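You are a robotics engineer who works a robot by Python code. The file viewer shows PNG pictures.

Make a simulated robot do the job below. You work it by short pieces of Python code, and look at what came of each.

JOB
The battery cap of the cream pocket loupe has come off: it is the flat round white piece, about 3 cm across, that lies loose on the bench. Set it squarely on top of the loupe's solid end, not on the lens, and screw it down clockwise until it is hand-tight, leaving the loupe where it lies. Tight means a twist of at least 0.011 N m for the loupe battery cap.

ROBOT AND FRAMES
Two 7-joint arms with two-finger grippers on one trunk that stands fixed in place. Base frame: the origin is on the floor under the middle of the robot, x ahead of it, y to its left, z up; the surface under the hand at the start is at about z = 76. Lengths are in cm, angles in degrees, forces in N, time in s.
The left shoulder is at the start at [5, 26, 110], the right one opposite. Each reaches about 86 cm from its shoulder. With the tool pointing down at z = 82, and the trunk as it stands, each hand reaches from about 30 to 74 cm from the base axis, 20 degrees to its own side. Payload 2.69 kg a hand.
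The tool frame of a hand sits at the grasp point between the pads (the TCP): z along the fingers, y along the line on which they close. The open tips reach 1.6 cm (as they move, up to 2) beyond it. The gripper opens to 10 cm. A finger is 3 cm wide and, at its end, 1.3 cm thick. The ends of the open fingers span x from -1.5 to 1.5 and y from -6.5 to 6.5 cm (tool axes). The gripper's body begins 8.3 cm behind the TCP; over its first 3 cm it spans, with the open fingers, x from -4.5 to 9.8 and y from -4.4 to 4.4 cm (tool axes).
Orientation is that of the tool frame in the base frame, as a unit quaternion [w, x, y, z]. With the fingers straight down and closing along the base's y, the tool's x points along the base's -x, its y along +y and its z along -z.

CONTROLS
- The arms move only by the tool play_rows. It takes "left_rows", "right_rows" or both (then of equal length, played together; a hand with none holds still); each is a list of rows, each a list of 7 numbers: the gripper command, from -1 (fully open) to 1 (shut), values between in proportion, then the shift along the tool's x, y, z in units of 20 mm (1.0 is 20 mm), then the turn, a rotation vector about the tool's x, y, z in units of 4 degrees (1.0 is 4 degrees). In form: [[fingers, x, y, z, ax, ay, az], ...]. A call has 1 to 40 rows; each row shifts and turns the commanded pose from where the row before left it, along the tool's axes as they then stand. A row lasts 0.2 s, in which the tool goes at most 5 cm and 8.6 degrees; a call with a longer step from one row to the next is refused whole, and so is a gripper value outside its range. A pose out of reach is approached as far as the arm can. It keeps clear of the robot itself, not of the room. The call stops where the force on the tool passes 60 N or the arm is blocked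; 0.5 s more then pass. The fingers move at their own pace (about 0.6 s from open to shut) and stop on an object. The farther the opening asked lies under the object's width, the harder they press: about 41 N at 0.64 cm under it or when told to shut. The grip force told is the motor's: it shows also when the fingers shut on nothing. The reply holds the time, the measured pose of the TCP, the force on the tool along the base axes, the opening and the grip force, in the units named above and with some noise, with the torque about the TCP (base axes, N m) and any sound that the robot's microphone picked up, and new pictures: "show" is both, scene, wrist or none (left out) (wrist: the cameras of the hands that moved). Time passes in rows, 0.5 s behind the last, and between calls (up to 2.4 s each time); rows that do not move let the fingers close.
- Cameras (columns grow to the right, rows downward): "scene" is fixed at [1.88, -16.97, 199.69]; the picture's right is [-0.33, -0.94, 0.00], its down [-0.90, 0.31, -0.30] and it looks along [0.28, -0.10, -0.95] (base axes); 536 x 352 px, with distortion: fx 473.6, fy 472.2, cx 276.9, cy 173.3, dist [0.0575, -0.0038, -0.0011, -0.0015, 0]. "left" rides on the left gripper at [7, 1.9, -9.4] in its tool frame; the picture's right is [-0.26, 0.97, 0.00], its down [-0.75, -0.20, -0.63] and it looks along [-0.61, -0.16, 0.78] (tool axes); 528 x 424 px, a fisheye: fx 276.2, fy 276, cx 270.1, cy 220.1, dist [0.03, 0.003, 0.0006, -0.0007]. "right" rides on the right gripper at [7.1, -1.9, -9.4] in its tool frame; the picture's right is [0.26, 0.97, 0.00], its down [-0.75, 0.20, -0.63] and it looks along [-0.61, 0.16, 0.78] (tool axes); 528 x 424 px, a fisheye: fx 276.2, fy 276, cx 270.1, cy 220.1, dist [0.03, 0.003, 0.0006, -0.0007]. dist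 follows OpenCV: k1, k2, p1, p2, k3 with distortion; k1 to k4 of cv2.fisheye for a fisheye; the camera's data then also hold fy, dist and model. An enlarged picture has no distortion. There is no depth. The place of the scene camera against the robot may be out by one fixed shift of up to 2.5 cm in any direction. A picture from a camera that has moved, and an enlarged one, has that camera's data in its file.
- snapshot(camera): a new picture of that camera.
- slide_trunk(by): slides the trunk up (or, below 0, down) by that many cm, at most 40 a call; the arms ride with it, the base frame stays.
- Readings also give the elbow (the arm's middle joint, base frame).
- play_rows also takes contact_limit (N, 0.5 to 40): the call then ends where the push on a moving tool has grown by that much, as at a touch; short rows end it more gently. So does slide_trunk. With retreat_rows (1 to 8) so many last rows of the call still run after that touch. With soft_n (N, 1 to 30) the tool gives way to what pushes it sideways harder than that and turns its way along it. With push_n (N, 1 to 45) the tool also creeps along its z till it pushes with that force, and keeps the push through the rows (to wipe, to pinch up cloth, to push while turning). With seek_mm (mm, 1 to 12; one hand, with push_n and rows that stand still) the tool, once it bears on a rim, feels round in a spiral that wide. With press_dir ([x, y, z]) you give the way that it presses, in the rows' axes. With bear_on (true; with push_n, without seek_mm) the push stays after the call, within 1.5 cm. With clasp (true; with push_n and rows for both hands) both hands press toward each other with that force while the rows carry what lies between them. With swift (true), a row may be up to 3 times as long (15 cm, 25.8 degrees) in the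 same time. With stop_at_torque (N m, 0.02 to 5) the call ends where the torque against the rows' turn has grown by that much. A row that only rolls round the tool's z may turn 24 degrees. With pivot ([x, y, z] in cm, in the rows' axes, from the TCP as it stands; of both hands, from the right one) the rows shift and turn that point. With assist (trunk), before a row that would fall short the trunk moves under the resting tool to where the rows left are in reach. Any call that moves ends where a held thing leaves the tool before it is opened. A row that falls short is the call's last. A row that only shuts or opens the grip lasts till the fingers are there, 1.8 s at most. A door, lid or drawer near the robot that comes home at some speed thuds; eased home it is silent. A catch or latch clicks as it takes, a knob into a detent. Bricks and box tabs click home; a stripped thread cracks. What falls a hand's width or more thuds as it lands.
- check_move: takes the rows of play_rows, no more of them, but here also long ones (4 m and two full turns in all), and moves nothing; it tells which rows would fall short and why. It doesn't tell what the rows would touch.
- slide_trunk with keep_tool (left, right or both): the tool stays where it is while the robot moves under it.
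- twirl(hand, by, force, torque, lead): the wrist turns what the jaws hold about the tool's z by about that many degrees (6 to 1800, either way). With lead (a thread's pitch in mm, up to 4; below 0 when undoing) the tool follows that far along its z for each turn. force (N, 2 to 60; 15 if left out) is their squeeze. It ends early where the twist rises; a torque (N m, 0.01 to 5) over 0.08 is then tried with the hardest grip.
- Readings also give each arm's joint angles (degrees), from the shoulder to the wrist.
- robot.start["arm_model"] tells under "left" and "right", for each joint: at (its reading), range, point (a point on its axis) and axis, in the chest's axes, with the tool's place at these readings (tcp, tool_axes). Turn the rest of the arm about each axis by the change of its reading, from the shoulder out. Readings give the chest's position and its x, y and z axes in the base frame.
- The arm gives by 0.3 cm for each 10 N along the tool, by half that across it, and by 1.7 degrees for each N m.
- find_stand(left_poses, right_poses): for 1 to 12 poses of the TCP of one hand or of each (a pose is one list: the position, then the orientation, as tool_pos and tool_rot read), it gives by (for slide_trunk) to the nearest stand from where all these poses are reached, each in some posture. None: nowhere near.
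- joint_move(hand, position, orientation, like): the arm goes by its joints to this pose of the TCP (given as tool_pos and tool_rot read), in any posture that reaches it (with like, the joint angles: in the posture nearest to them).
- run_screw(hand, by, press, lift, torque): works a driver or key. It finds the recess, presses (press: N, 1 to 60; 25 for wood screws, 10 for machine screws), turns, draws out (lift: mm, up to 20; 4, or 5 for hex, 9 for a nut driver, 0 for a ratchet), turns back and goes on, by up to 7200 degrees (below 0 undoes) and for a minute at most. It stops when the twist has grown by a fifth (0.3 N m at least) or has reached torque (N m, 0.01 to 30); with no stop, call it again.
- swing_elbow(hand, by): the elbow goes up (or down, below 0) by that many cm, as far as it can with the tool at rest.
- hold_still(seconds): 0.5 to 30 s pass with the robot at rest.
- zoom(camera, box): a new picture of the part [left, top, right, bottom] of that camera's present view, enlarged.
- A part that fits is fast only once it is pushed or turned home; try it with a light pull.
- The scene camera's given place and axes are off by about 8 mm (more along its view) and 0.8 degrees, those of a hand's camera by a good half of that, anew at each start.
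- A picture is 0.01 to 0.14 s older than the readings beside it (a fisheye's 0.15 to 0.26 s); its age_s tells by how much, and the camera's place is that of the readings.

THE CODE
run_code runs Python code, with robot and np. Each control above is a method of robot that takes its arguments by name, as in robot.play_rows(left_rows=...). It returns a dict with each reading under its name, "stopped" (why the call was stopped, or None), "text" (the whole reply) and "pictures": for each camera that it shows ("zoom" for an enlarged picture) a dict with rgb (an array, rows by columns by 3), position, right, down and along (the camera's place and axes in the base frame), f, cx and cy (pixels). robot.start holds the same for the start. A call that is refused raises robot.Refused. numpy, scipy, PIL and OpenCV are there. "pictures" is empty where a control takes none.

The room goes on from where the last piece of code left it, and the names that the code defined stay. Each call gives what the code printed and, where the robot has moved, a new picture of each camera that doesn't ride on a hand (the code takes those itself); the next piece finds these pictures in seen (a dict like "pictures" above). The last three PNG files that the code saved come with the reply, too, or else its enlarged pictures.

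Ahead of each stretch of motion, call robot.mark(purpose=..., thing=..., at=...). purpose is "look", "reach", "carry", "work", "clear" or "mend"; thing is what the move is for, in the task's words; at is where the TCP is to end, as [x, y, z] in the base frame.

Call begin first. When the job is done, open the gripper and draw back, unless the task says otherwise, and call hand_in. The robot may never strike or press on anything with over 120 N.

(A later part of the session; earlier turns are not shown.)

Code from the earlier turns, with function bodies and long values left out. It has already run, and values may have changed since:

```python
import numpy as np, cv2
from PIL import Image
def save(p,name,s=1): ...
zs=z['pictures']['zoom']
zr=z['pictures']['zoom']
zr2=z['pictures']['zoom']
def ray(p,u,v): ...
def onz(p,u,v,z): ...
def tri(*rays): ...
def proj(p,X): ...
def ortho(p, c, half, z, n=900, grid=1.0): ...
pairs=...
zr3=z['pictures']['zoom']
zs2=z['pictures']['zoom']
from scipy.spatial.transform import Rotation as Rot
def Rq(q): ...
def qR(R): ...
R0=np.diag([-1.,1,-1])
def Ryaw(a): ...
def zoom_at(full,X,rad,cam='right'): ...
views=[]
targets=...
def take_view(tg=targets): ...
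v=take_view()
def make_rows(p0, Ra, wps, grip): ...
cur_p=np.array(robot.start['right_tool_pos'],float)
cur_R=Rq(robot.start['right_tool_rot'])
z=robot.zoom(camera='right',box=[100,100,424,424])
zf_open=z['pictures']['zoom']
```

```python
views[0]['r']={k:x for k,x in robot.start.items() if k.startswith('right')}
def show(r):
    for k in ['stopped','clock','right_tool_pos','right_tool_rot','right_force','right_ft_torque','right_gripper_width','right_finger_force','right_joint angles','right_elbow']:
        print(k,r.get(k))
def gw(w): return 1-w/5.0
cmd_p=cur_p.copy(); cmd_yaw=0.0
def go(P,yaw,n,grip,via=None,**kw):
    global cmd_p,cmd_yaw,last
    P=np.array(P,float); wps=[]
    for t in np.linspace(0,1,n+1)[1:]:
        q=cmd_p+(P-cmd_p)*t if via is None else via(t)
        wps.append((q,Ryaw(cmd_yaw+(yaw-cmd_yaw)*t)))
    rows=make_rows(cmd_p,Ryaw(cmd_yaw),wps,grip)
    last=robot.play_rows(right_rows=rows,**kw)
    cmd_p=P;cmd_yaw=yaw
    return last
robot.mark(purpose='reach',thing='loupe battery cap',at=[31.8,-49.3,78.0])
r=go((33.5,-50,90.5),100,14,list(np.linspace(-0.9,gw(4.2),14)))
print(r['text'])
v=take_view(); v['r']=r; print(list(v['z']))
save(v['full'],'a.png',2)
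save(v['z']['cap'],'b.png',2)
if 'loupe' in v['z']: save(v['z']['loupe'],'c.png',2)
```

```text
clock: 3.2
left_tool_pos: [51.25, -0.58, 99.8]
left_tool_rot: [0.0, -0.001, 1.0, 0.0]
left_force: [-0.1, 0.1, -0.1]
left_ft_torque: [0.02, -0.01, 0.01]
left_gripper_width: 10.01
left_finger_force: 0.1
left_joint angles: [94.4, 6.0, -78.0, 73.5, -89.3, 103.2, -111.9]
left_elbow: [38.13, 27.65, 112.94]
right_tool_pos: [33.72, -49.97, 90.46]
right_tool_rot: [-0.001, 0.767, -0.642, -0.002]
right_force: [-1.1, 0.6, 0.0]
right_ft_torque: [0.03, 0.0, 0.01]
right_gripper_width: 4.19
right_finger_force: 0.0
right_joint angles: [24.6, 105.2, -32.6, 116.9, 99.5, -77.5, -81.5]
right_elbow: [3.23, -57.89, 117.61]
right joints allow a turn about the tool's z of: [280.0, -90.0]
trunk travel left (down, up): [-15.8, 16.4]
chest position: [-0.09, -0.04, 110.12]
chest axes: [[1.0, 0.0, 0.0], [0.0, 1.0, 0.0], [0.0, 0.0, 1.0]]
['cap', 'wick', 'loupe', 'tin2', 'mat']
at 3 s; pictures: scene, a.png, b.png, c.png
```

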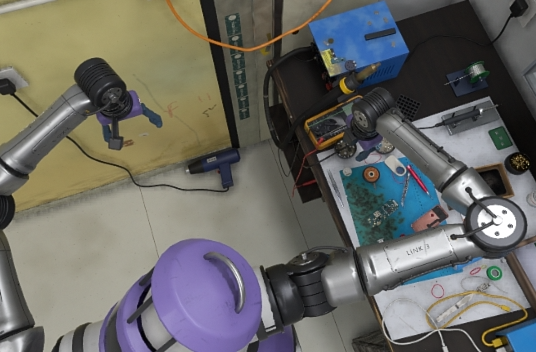

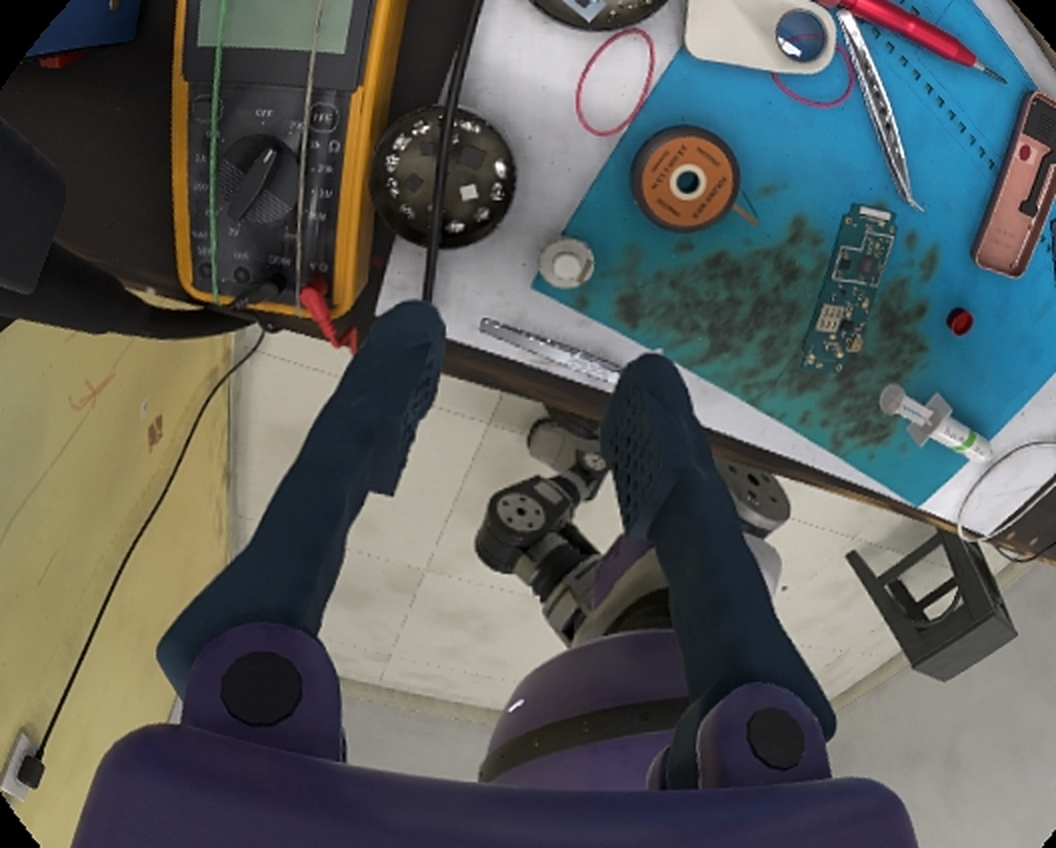

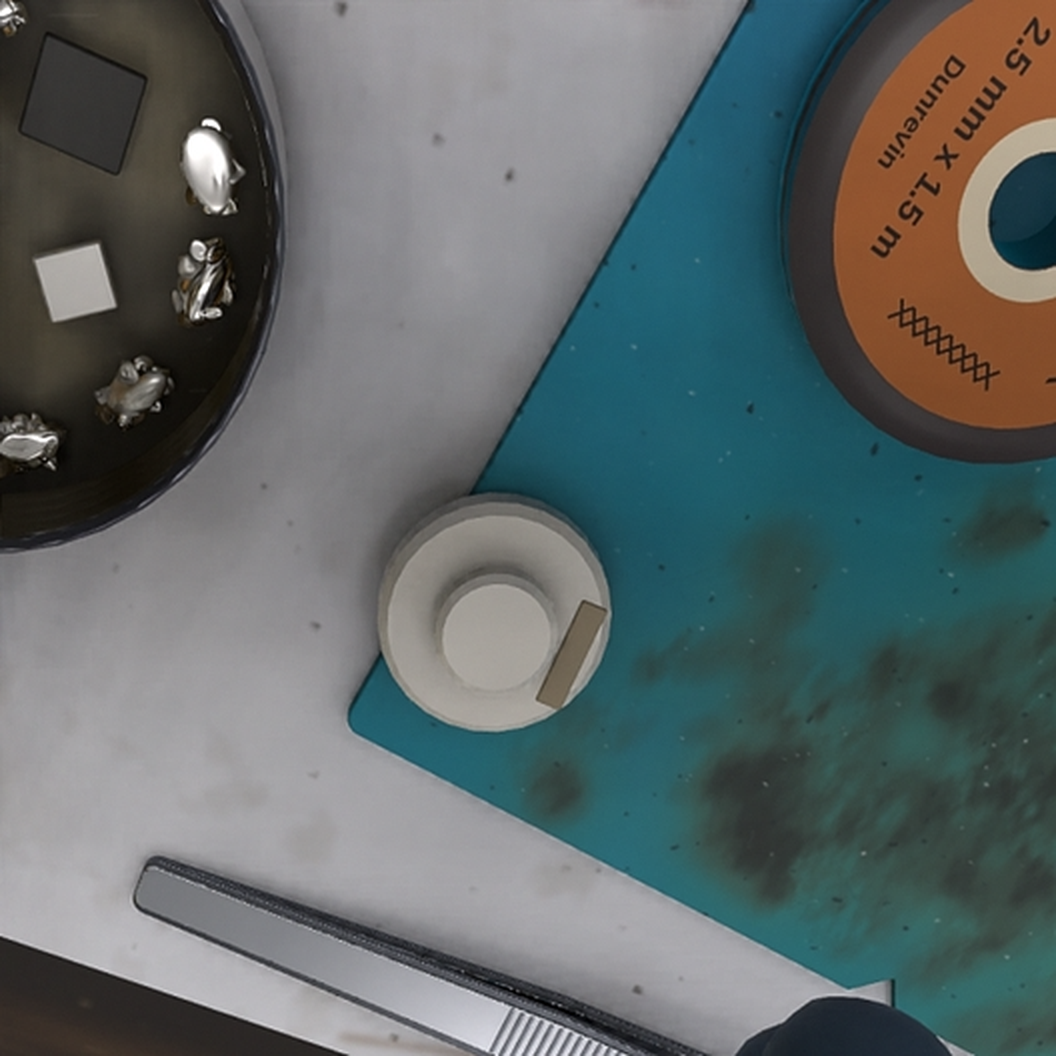

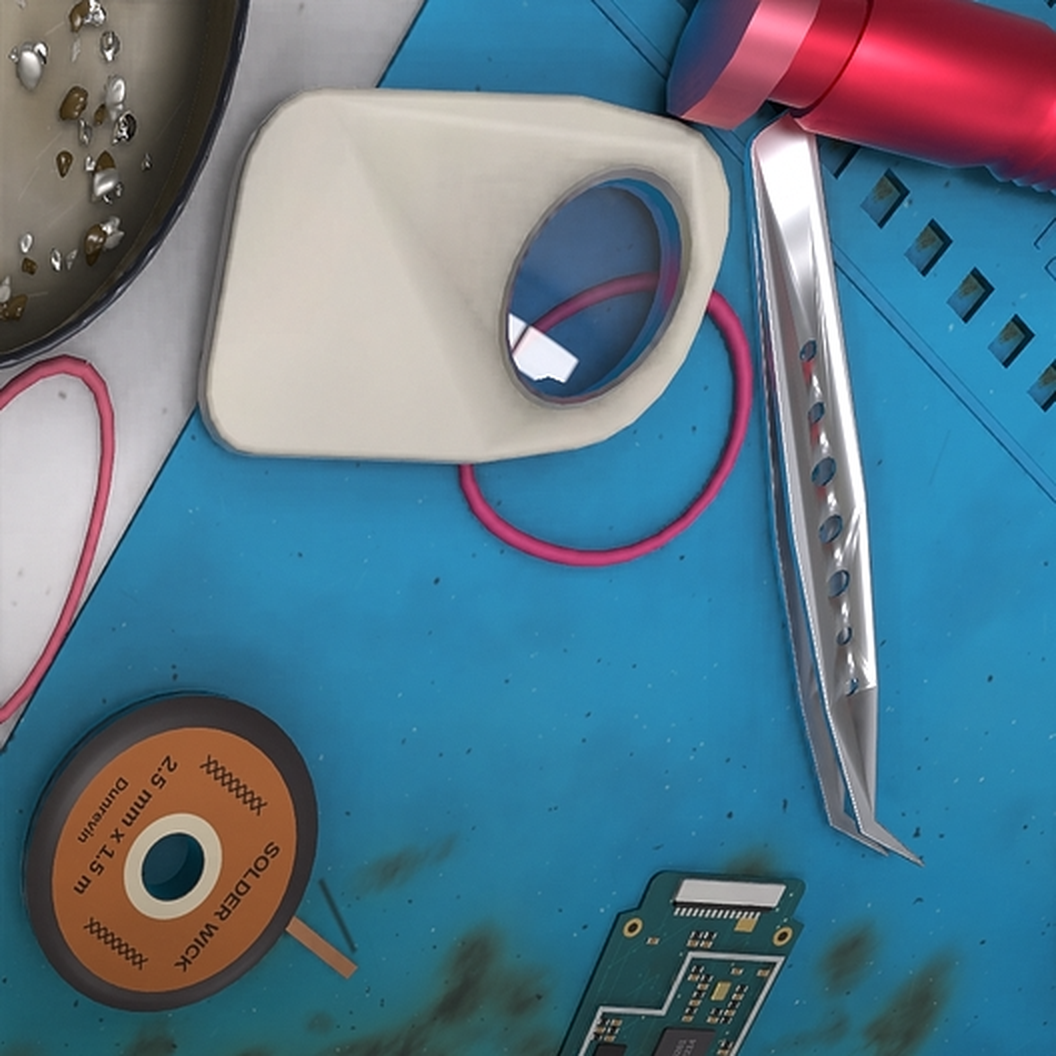

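```python
sift=cv2.SIFT_create(contrastThreshold=0.01)
def unortho(c,half,n,z,pt):
    return np.array([c[0]+half-pt[1]*2*half/(n-1), c[1]+half-pt[0]*2*half/(n-1), z])
def feats(p,c,half=6,z=76.2,n=600):
    im=ortho(p,c,half,z,n,grid=0); g=cv2.cvtColor(im,cv2.COLOR_RGB2GRAY)
    m=cv2.erode((im.sum(2)>0).astype(np.uint8),np.ones((15,15),np.uint8))
    kp,de=sift.detectAndCompute(g,m)
    X=np.array([unortho(c,half,n,z,k.pt) for k in kp])
    return X,proj(p,X),de,np.array([k.angle for k in kp])
def match(i,j):
    out=[]
    for k in views[i]['z']:
        if k not in views[j]['z'] or k not in targets: continue
        pa=views[i]['z'][k];pb=views[j]['z'][k]
        Xa,ua,da,aa=feats(pa,targets[k][0]);Xb,ub,db,ab=feats(pb,targets[k][0])
        for m,n in cv2.BFMatcher().knnMatch(da,db,k=2):
            a,b=m.queryIdx,m.trainIdx
            if m.distance<0.75*n.distance and np.linalg.norm(Xa[a]-Xb[b])<2.5 and abs((aa[a]-ab[b]+180)%360-180)<20:
                out.append((i,j,np.array([(ua[a][0]-pa['cx'])/pa['f'],(ua[a][1]-pa['cy'])/pa['f'],1]),np.array([(ub[b][0]-pb['cx'])/pb['f'],(ub[b][1]-pb['cy'])/pb['f'],1]),k))
    return out
def camR(p): return np.stack([p['right'],p['down'],p['along']],1)
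M=match(0,1); print(len(M))
res=[]
for i,j,a,b,k in M:
    pa=views[i]['full'];pb=views[j]['full']
    da=camR(pa)@a;db=camR(pb)@b
    x,e=tri((pa['position'],da/np.linalg.norm(da)),(pb['position'],db/np.linalg.norm(db)))
    res.append([*x,e[0]])
res=np.array(res); print(res[::max(1,len(res)//60)])
print('knob',tri(ray(zr2,536/2,592/2),ray(views[1]['z']['cap'],496/2,636/2)))
Image.fromarray(np.hstack([ortho(views[i]['z']['cap'],(31.8,-49.5),4,76.2,600) for i in (0,1)])).save('a.png')
Image.fromarray(np.hstack([ortho(views[i]['z']['loupe'],(29.5,-62),5,76.8,600) for i in (0,1)])).save('b.png')
```

```text
290
[[ 30.77 -43.97  76.7    0.1 ]
 [ 31.92 -44.13  75.96   0.45]
 [ 32.55 -45.99  76.83   0.16]
 [ 27.12 -47.62  76.39   0.16]
 [ 33.16 -47.93  76.96   0.23]
 [ 29.3  -48.31  76.7    0.22]
 [ 30.98 -48.57  77.19   0.19]
 [ 28.27 -49.31  76.38   0.19]
 [ 28.07 -49.44  76.36   0.2 ]
 [ 33.04 -49.61  77.6    0.31]
 [ 32.35 -50.58  76.96   0.33]
 [ 36.76 -50.98  77.87   0.29]
 [ 36.28 -51.67  77.44   0.27]
 [ 33.48 -52.98  76.65   0.31]
 [ 29.13 -53.53  77.87   0.2 ]
 [ 29.87 -54.68  75.66   0.2 ]
 [ 30.12 -54.17  77.37   0.3 ]
 [ 30.09 -54.44  77.35   0.31]
 [ 30.53 -54.71  77.38   0.32]
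 [ 31.23 -50.01  77.18   0.23]
 [ 27.6  -50.32  76.3    0.22]
 [ 28.94 -52.23  76.3    0.26]
 [ 28.97 -53.63  75.73   0.52]
 [ 30.17 -54.08  77.37   0.3 ]
 [ 27.93 -54.26  77.1    0.28]
 [ 27.73 -54.43  77.06   0.28]
 [ 30.13 -54.49  77.33   0.31]
 [ 29.99 -54.65  77.3    0.31]
 [ 27.71 -54.79  77.04   0.29]
 [ 27.78 -54.91  77.03   0.29]
 [ 27.72 -54.94  77.02   0.29]
 [ 30.04 -54.98  77.28   0.32]
 [ 29.99 -55.19  77.25   0.32]
 [ 29.93 -55.33  77.24   0.32]
 [ 29.91 -55.43  77.23   0.32]
 [ 30.39 -55.56  77.28   0.33]
 [ 29.92 -55.7   77.2    0.33]
 [ 29.85 -55.98  77.17   0.33]
 [ 33.1  -59.35  75.97   0.43]
 [ 34.04 -61.19  76.46   0.47]
 [ 34.59 -61.72  76.31   0.49]
 [ 35.03 -62.05  76.26   0.5 ]
 [ 40.35 -47.01  76.55   0.11]
 [ 33.47 -48.29  76.85   0.21]
 [ 39.63 -49.48  78.38   0.23]
 [ 39.8  -49.94  78.49   0.25]
 [ 44.3  -50.94  71.23   0.28]
 [ 36.84 -50.64  77.79   0.26]
 [ 36.79 -50.91  77.74   0.27]
 [ 35.98 -51.26  77.83   0.28]
 [ 39.78 -51.53  78.38   0.28]
 [ 39.69 -51.79  78.27   0.28]
 [ 39.69 -51.93  78.39   0.29]
 [ 36.13 -52.06  77.49   0.28]
 [ 39.66 -52.41  78.44   0.31]
 [ 39.34 -52.72  78.34   0.31]
 [ 38.11 -53.21  78.13   0.33]
 [ 37.68 -53.44  77.89   0.33]
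 [ 41.66 -53.43  81.01   0.29]
 [ 42.57 -54.77  78.59   0.2 ]
 [ 41.54 -55.11  81.68   0.37]
 [ 27.84 -44.94  76.83   0.16]
 [ 27.86 -45.11  77.21   0.07]
 [ 28.74 -47.52  76.55   0.17]
 [ 26.47 -48.33  76.29   0.16]
 [ 27.2  -48.91  76.31   0.18]
 [ 28.52 -49.03  76.4    0.21]
 [ 28.03 -49.35  76.38   0.2 ]
 [ 27.11 -50.25  76.25   0.21]
 [ 27.93 -53.74  77.16   0.27]
 [ 30.14 -53.99  77.39   0.3 ]
 [ 27.95 -54.13  77.13   0.28]
 [ 30.12 -54.17  77.37   0.3 ]]
knob (array([ 31.86, -49.24,  77.61]), [0.22, 0.22])
at 3 s; pictures: a.png, b.png
```

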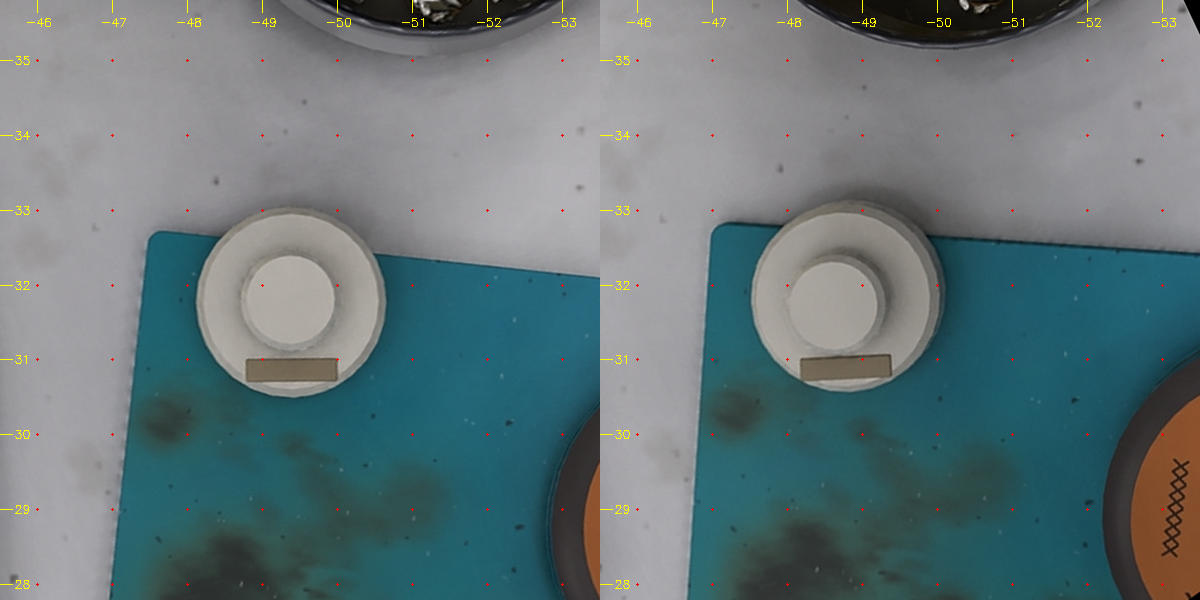

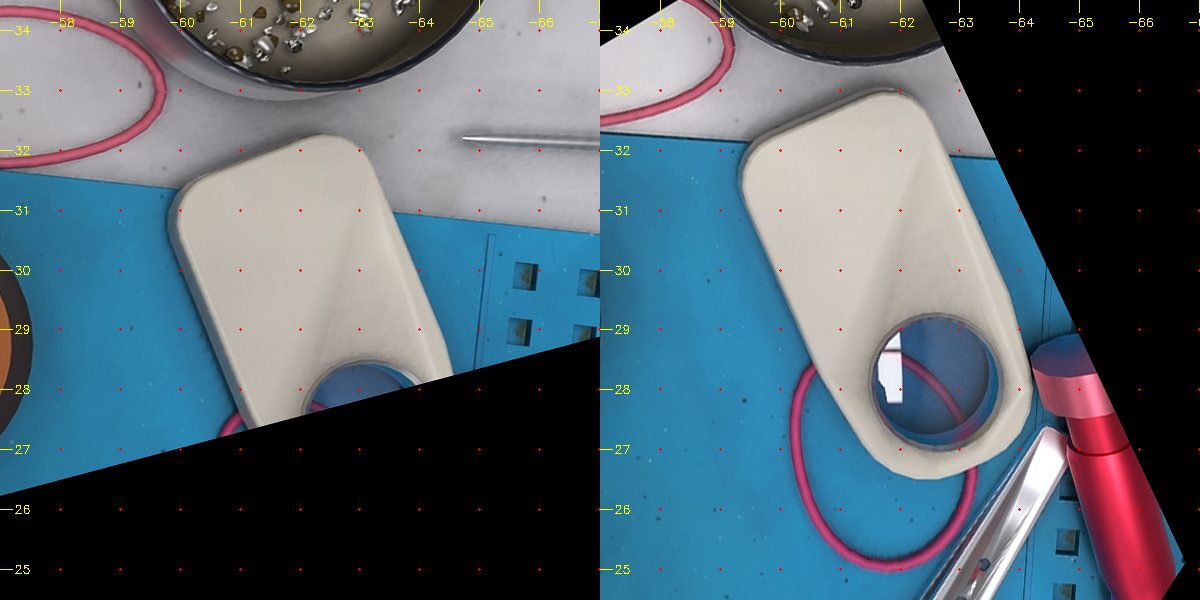

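```python
old=views.pop()
v=take_view(); v['r']=old['r']
print({k:x for k,x in old['full'].items() if k!='rgb'})
print({k:x for k,x in v['full'].items() if k!='rgb'})
np.set_printoptions(precision=3,suppress=True)
for k,p in old['z'].items(): print(k,p['position'],p['right'],p['age_s'])
for k,p in v['z'].items(): print(k,p['position'],p['right'],p['age_s'])
M=match(0,1); print(len(M))
res=[]
for i,j,a,b,k in M:
    pa=views[i]['full'];pb=views[j]['full']
    da=camR(pa)@a;db=camR(pb)@b
    x,e=tri((pa['position'],da/np.linalg.norm(da)),(pb['position'],db/np.linalg.norm(db)))
    res.append([*x,e[0]])
res=np.array(res); print(res[::max(1,len(res)//40)])
Image.fromarray(np.hstack([ortho(views[i]['z']['cap'],(31.8,-49.5),4,76.2,600) for i in (0,1)])).save('a.png')
Image.fromarray(np.hstack([ortho(views[i]['z']['loupe'],(29.5,-62),5,76.8,600) for i in (0,1)])).save('b.png')
```

```text
{'position': array([ 36.78, -56.49,  99.93]), 'right': array([-0.91, -0.42,  0.  ]), 'down': array([-0.33,  0.7 ,  0.63]), 'along': array([-0.27,  0.57, -0.77]), 'f': 276.2, 'cx': 270.1, 'cy': 220.1, 'fy': 276.0, 'dist': array([ 0.03,  0.  ,  0.  , -0.  ]), 'model': 'fisheye', 'age_s': 0.184}
{'position': array([ 36.78, -56.49,  99.93]), 'right': array([-0.91, -0.42,  0.  ]), 'down': array([-0.33,  0.7 ,  0.63]), 'along': array([-0.27,  0.57, -0.77]), 'f': 276.2, 'cx': 270.1, 'cy': 220.1, 'fy': 276.0, 'dist': array([ 0.03,  0.  ,  0.  , -0.  ]), 'model': 'fisheye', 'age_s': 0.184}
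cap [ 36.78 -56.49  99.93] [-0.906 -0.424  0.001] 0.184
wick [ 36.78 -56.49  99.93] [-0.906 -0.424  0.001] 0.184
loupe [ 36.78 -56.49  99.93] [-0.906 -0.424  0.001] 0.184
tin2 [ 36.78 -56.49  99.93] [-0.906 -0.424  0.001] 0.184
mat [ 36.78 -56.49  99.93] [-0.906 -0.424  0.001] 0.184
cap [ 36.78 -56.49  99.93] [-0.906 -0.424  0.001] 0.184
wick [ 36.78 -56.49  99.93] [-0.906 -0.424  0.001] 0.184
loupe [ 36.78 -56.49  99.93] [-0.906 -0.424  0.001] 0.184
tin2 [ 36.78 -56.49  99.93] [-0.906 -0.424  0.001] 0.184
mat [ 36.78 -56.49  99.93] [-0.906 -0.424  0.001] 0.184
282
[[ 30.766 -43.97   76.703   0.1  ]
 [ 32.549 -45.993  76.817   0.16 ]
 [ 33.163 -47.93   76.967   0.23 ]
 [ 30.982 -48.568  77.189   0.18 ]
 [ 28.025 -49.344  76.362   0.2  ]
 [ 29.752 -50.217  76.521   0.23 ]
 [ 36.765 -50.979  77.872   0.29 ]
 [ 33.478 -52.975  76.654   0.31 ]
 [ 29.874 -54.682  75.66    0.2  ]
 [ 31.42  -54.491  76.459   0.33 ]
 [ 30.534 -54.709  77.386   0.32 ]
 [ 27.484 -50.304  76.252   0.21 ]
 [ 31.095 -52.874  75.772   0.32 ]
 [ 30.174 -54.077  77.37    0.3  ]
 [ 27.731 -54.427  77.056   0.28 ]
 [ 29.99  -54.646  77.303   0.31 ]
 [ 27.782 -54.907  77.031   0.29 ]
 [ 30.042 -54.984  77.284   0.32 ]
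 [ 27.739 -55.392  76.99    0.3  ]
 [ 30.385 -55.559  77.277   0.33 ]
 [ 29.849 -55.979  77.167   0.33 ]
 [ 33.845 -60.79   76.413   0.46 ]
 [ 34.193 -61.361  76.328   0.48 ]
 [ 34.335 -61.963  76.337   0.48 ]
 [ 38.557 -48.872  78.136   0.22 ]
 [ 39.978 -49.829  78.455   0.24 ]
 [ 39.464 -50.517  78.443   0.29 ]
 [ 39.942 -51.253  78.529   0.26 ]
 [ 39.78  -51.59   78.378   0.29 ]
 [ 39.936 -51.983  78.496   0.3  ]
 [ 39.664 -52.406  78.434   0.31 ]
 [ 37.725 -52.99   77.994   0.33 ]
 [ 35.554 -53.586  76.965   0.34 ]
 [ 41.602 -53.785  80.942   0.3  ]
 [ 27.427 -44.992  77.009   0.11 ]
 [ 27.859 -45.114  77.207   0.07 ]
 [ 26.986 -48.489  76.334   0.18 ]
 [ 28.516 -49.031  76.409   0.2  ]
 [ 28.004 -49.597  76.367   0.2  ]
 [ 30.144 -53.991  77.389   0.3  ]
 [ 30.118 -54.172  77.366   0.3  ]]
at 3 s; pictures: a.png, b.png
```

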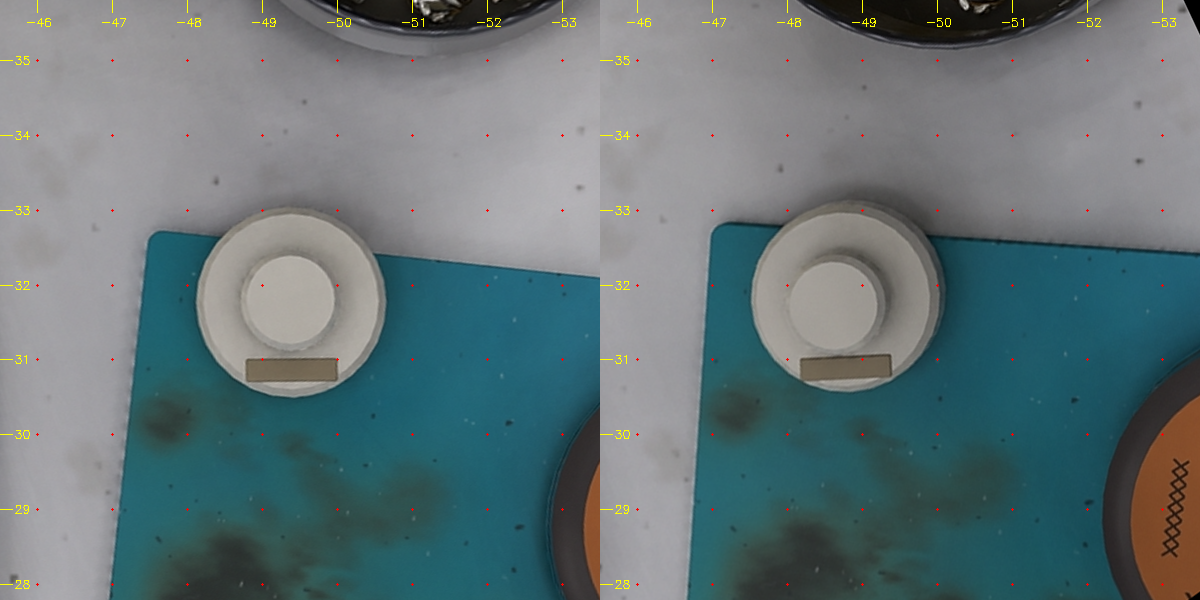

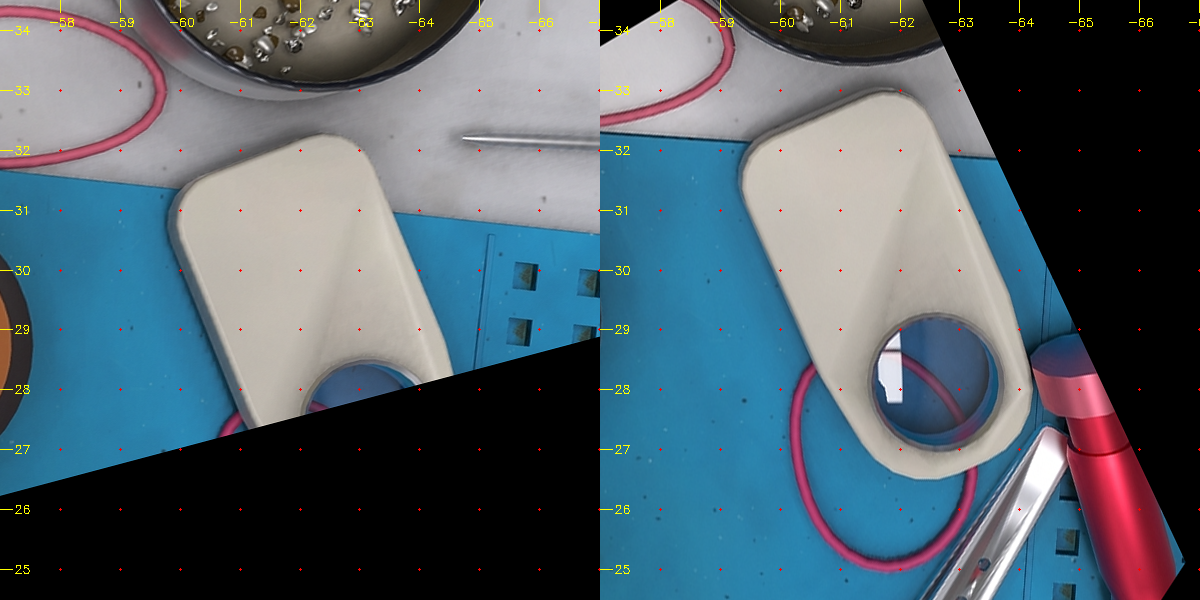

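```python
def go(P,yaw,n,grip,via=None,still=0,ease=True,**kw):
    global cmd_p,cmd_yaw,last
    P=np.array(P,float); wps=[]
    for s in np.linspace(0,1,n+1)[1:]:
        t=(0.3*s+0.7*(3*s*s-2*s**3)) if ease else s
        q=cmd_p+(P-cmd_p)*t if via is None else via(t)
        wps.append((q,Ryaw(cmd_yaw+(yaw-cmd_yaw)*t)))
    rows=make_rows(cmd_p,Ryaw(cmd_yaw),wps,grip)
    rows+=[[rows[-1][0],0,0,0,0,0,0]]*still
    last=robot.play_rows(right_rows=rows,**kw)
    cmd_p=P;cmd_yaw=yaw
    return last
r=go((31.8,-49.3,82.5),165,11,gw(4.2),still=2)
show(r)
v=take_view(); v['r']=r; print(list(v['z']))
save(v['full'],'a.png',2)
save(v['z']['cap'],'b.png',2)
if 'loupe' in v['z']: save(v['z']['loupe'],'c.png',2)
```

```text
stopped None
clock 5.9
right_tool_pos [31.91, -49.36, 82.59]
right_tool_rot [0.001, 0.991, -0.131, -0.002]
right_force [-0.3, -0.2, 0.4]
right_ft_torque [-0.01, -0.03, -0.02]
right_gripper_width 4.19
right_finger_force 0.0
right_joint angles [21.6, 102.6, -43.1, 119.2, 90.4, -66.3, -142.6]
right_elbow [4.2, -58.41, 115.97]
['cap', 'wick', 'loupe', 'tin', 'tin2', 'mat']
at 6 s; pictures: scene, a.png, b.png, c.png
```

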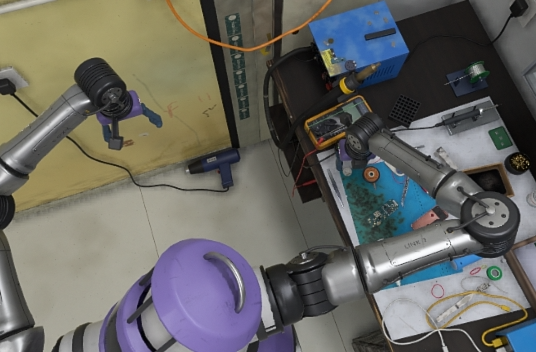

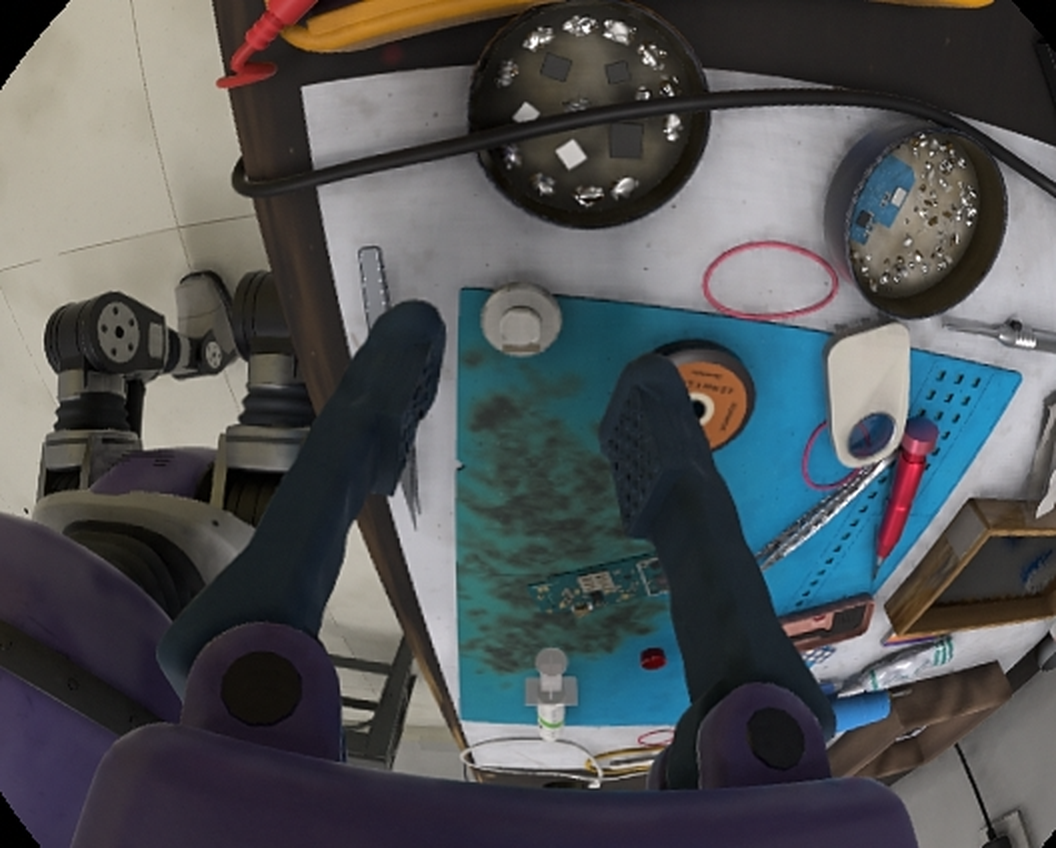

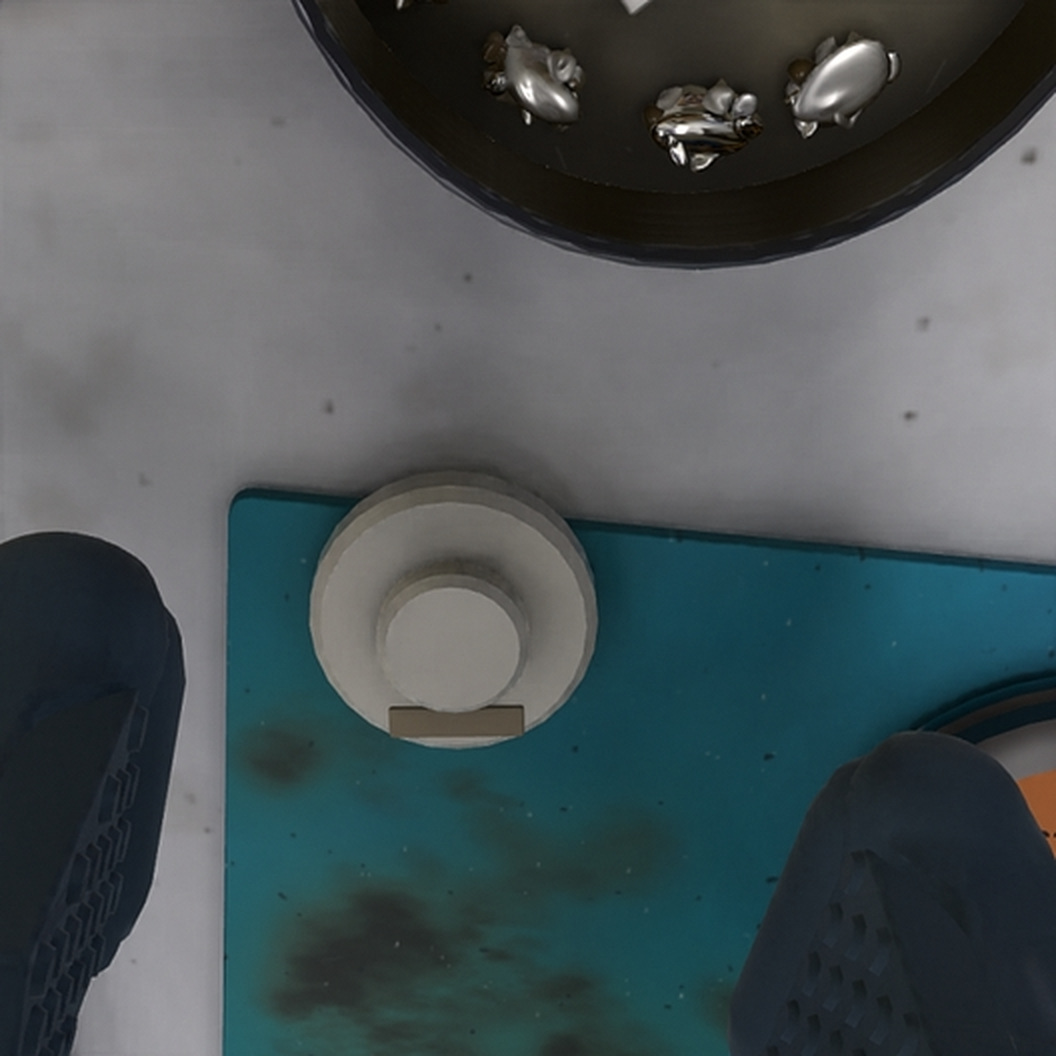

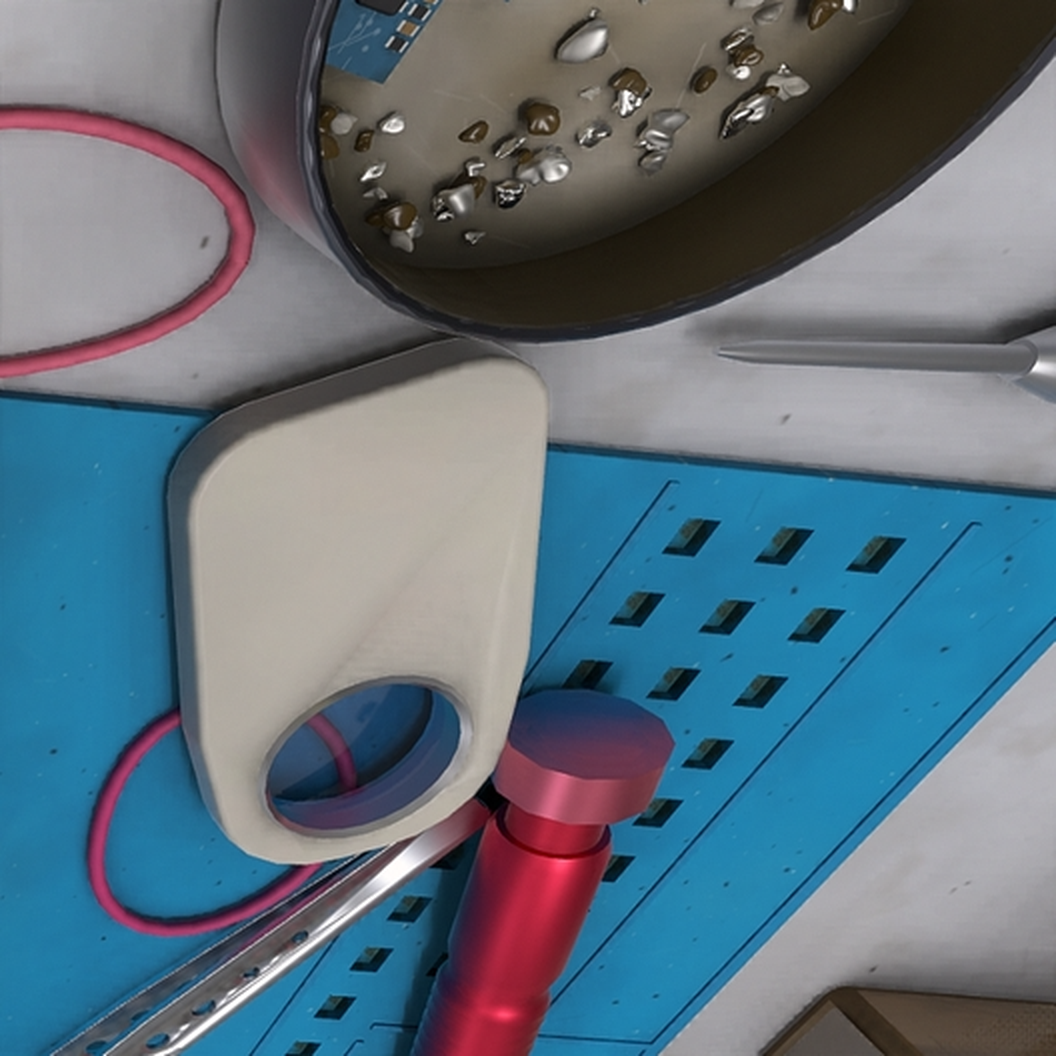

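```python
from scipy.optimize import least_squares
M=match(0,1)+match(0,2)+match(1,2); print(len(M))
def pose(i,par):
    p=views[i]['full']; C=camR(p); Rt=Rq(views[i]['r']['right_tool_rot'])
    o=p['position']+Rt@par[0:3]; C=Rt@Rot.from_rotvec(par[3:6],degrees=True).as_matrix()@Rt.T@C
    e=par[6+6*i:12+6*i]
    if len(e)==6:
        E=Rot.from_rotvec(e[3:],degrees=True).as_matrix(); t=np.array(views[i]['r']['right_tool_pos'])
        o=t+E@(o-t)+e[:3]; C=E@C
    return o,C
def trim(M,par):
    P=[pose(i,par) for i in range(len(views))]
    oa=np.array([P[m[0]][0] for m in M]);ob=np.array([P[m[1]][0] for m in M])
    da=np.array([P[m[0]][1]@m[2] for m in M]);db=np.array([P[m[1]][1]@m[3] for m in M])
    da/=np.linalg.norm(da,axis=1)[:,None];db/=np.linalg.norm(db,axis=1)[:,None]
    n=np.cross(da,db);nn=np.linalg.norm(n,axis=1);w=ob-oa
    e=(w*n).sum(1)/nn
    ta=(np.cross(w,db)*n).sum(1)/nn**2;tb=(np.cross(w,da)*n).sum(1)/nn**2
    return (oa+da*ta[:,None]+ob+db*tb[:,None])/2,e
def sig():
    s=[0.3]*3+[0.3]*3
    for i in range(len(views)): s+=([1]*3+[3]*3) if i==1 else ([0.03]*3+[0.06]*3)
    return np.array(s)
def fit(M,par,flat=None):
    S=sig()
    def f(p):
        X,e=trim(M,p); 
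        rob=lambda x: np.sign(x)*np.sqrt(np.log1p(x*x))
        out=[rob(e/0.012),p/S]
        if flat is not None: out.append(rob((X[flat,2]-np.median(X[flat,2]))/0.04))
        return np.concatenate(out)
    s=least_squares(f,par,x_scale=S); return s.x,np.sqrt(np.diag(np.linalg.inv(s.jac.T@s.jac)))
par=np.zeros(24); par[17]=-2.5
par=least_squares(lambda p: np.concatenate([trim(M,p)[1]/0.03,p/sig()]),par,loss='soft_l1').x
par,sd=fit(M,par); print(par.reshape(-1,6),sd[:6])
X,e=trim(M,par); good=abs(e)<0.03; print(good.sum())
onmat=good&(X[:,0]<31.5)&(X[:,1]<-47.3)&(np.hypot(X[:,0]-28.8,X[:,1]+55)>3)&(np.hypot(X[:,0]-31.8,X[:,1]+49.3)>1.6)&(X[:,1]>-59.5)
print(X[onmat][::3])
```

```text
815
[[  0.157   0.256  -0.348  -0.236   0.116   0.006]
 [ -0.004   0.002  -0.04    0.006  -0.01   -0.007]
 [  4.868   4.055  -2.511 -18.187  28.11   -0.003]
 [ -0.001  -0.006   0.042   0.009  -0.013   0.005]] [0.035 0.04  0.296 0.064 0.073 0.298]
267
[[ 27.292 -47.439  79.761]
 [ 28.96  -48.167  79.182]
 [ 27.446 -48.831  79.988]
 [ 28.072 -49.101  79.754]
 [ 27.42  -49.215  80.08 ]
 [ 27.436 -50.524  80.357]
 [ 27.092 -49.929  80.402]
 [ 27.49  -49.999  80.208]
 [ 27.156 -48.719  80.102]
 [ 27.448 -48.825  79.981]
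 [ 28.071 -49.099  79.745]
 [ 27.897 -49.22   79.849]
 [ 27.091 -49.919  80.405]
 [ 26.89  -48.224  76.539]
 [ 28.152 -48.772  76.527]
 [ 27.653 -49.097  76.526]
 [ 27.886 -49.33   76.537]
 [ 26.286 -47.367  76.544]
 [ 26.889 -48.227  76.533]
 [ 27.538 -48.784  76.53 ]
 [ 27.904 -49.059  76.533]
 [ 27.88  -49.324  76.528]
 [ 26.971 -51.091  76.536]]
at 6 s; pictures: none, as the robot has not moved
```

```python
def sig():
    s=[0.3]*3+[0.3]*3
    for i in range(len(views)): s+=([0.2,0.2,0.3,0.2,0.2,3]) if i==1 else ([0.03]*3+[0.06]*3)
    return np.array(s)
par=np.zeros(24); par[17]=-2.5; par[14]=0.2
par[:6]=[0.157,0.256,0,-0.236,0.116,0]
X,e=trim(M,par); print(np.percentile(abs(e),[25,50,75,90]))
M2=[m for m,x in zip(M,e) if abs(x)<0.25]
par,sd=fit(M2,par); print(par.reshape(-1,6),sd[:6])
X,e=trim(M,par); good=abs(e)<0.03; print(good.sum())
onmat=good&(X[:,0]<31.5)&(X[:,1]<-47.3)&(np.hypot(X[:,0]-28.8,X[:,1]+55)>3)&(np.hypot(X[:,0]-31.8,X[:,1]+49.3)>1.6)&(X[:,1]>-59.5)
print(X[onmat][::4])
```

```text
[0.022 0.034 0.064 0.206]
[[ 0.171  0.25  -0.    -0.249  0.117 -0.021]
 [-0.001  0.002 -0.014 -0.002 -0.007 -0.018]
 [ 0.002 -0.017  0.232  0.009  0.206 -2.313]
 [ 0.001 -0.001  0.012  0.004 -0.016  0.018]] [0.031 0.036 0.3   0.049 0.056 0.298]
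650
[[ 26.753 -47.324  76.135]
 [ 28.658 -48.273  76.142]
 [ 27.557 -48.848  76.072]
 [ 27.68  -49.192  76.092]
 [ 29.352 -49.996  76.104]
 [ 26.72  -50.014  76.089]
 [ 29.92  -51.91   76.088]
 [ 26.841 -47.551  76.131]
 [ 26.826 -48.648  76.102]
 [ 28.128 -48.772  76.068]
 [ 27.639 -49.095  76.104]
 [ 29.416 -49.597  76.11 ]
 [ 26.868 -48.224  76.114]
 [ 27.885 -49.059  76.109]
 [ 27.867 -49.332  76.112]
 [ 26.261 -47.364  76.119]
 [ 27.168 -48.769  76.115]
 [ 27.519 -48.786  76.106]
 [ 27.861 -49.327  76.103]
 [ 28.434 -47.594  76.122]
 [ 27.161 -48.772  76.103]
 [ 27.655 -49.103  76.131]
 [ 27.614 -49.355  76.11 ]
 [ 23.497 -52.105  76.104]
 [ 23.577 -52.251  76.1  ]
 [ 25.69  -47.542  76.098]
 [ 19.742 -47.438  76.107]
 [ 21.802 -47.957  76.119]
 [ 26.023 -48.238  76.114]
 [ 21.235 -48.136  76.116]
 [ 21.387 -48.432  76.117]
 [ 28.147 -48.776  76.116]
 [ 19.949 -48.467  76.115]
 [ 22.521 -48.615  76.104]
 [ 25.866 -48.859  76.123]
 [ 20.076 -48.664  76.141]
 [ 24.267 -48.925  76.127]
 [ 24.553 -49.03   76.094]
 [ 25.444 -49.122  76.106]
 [ 20.329 -49.086  76.092]
 [ 19.667 -49.148  76.146]
 [ 24.676 -49.671  76.115]
 [ 20.647 -49.623  76.082]
 [ 19.315 -49.653  76.13 ]
 [ 22.498 -49.87   76.128]
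 [ 19.331 -49.772  76.122]
 [ 21.104 -49.904  76.124]
 [ 23.915 -50.224  76.126]
 [ 24.397 -50.308  76.083]
 [ 22.317 -50.423  76.124]
 [ 23.044 -50.51   76.084]
 [ 24.987 -50.881  76.11 ]
 [ 21.207 -50.94   76.112]
 [ 23.827 -51.125  76.117]
 [ 20.333 -51.198  76.114]
 [ 22.792 -51.417  76.105]
 [ 20.291 -51.926  76.113]
 [ 21.48  -52.119  76.123]
 [ 22.88  -52.219  76.106]
 [ 20.81  -52.859  76.105]]
at 6 s; pictures: none, as the robot has not moved
```

```python
def cor(i,p):
    o,C=pose(i,par); q=dict(p); q['position']=o;q['right']=C[:,0];q['down']=C[:,1];q['along']=C[:,2]; return q
full=views[2]['full']
views[2]['z']['capz']=zoom_at(full,(31.65,-49.2,76.5),1.9)
views[2]['z']['fl']=robot.zoom(camera='right',box=[150,140,270,260])['pictures']['zoom']
views[2]['z']['fr']=robot.zoom(camera='right',box=[270,165,390,285])['pictures']['zoom']
save(views[2]['z']['capz'],'a.png',2)
Image.fromarray(np.hstack([np.clip((views[2]['z'][k]['rgb']/255.)**0.6*255,0,255).astype(np.uint8) for k in('fl','fr')])).resize((1584,792),Image.LANCZOS).save('b.png')
ims=[ortho(cor(0,zr),(30.5,-62),5,76.8,600),ortho(cor(1,views[1]['z']['loupe']),(30.5,-62),5,76.8,600),ortho(cor(2,views[2]['z']['loupe']),(30.5,-62),5,76.8,600)]
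Image.fromarray(np.hstack(ims)).save('c.png')
c0=cor(0,zr2);c1=cor(1,views[1]['z']['cap']);c2=cor(2,views[2]['z']['cap'])
h=lambda c,u,v: ray(c,(u+0.5)/2-0.5,(v+0.5)/2-0.5)
print('knob',tri(h(c0,536,592),h(c1,496,636),h(c2,452,649)))
print('label a',tri(h(c0,497,419),h(c1,605,608),h(c2,524,736)))
print('label b',tri(h(c0,635,462),h(c1,558,709),h(c2,389,737)))
l0=cor(0,zr);l1=cor(1,views[1]['z']['loupe']);l2=cor(2,views[2]['z']['loupe'])
print('lens',tri(h(l0,236,104),h(l1,596,290),h(l2,366,758)))
```

```text
knob (array([ 31.511, -48.995,  76.947]), [0.01, 0.01, 0.01])
label a (array([ 30.486, -49.606,  76.633]), [0.02, 0.02, 0.02])
label b (array([ 30.468, -48.405,  76.627]), [0.01, 0.01, 0.01])
lens (array([ 27.13 , -62.755,  76.827]), [0.03, 0.01, 0.03])
at 6 s; pictures: a.png, b.png, c.png
```

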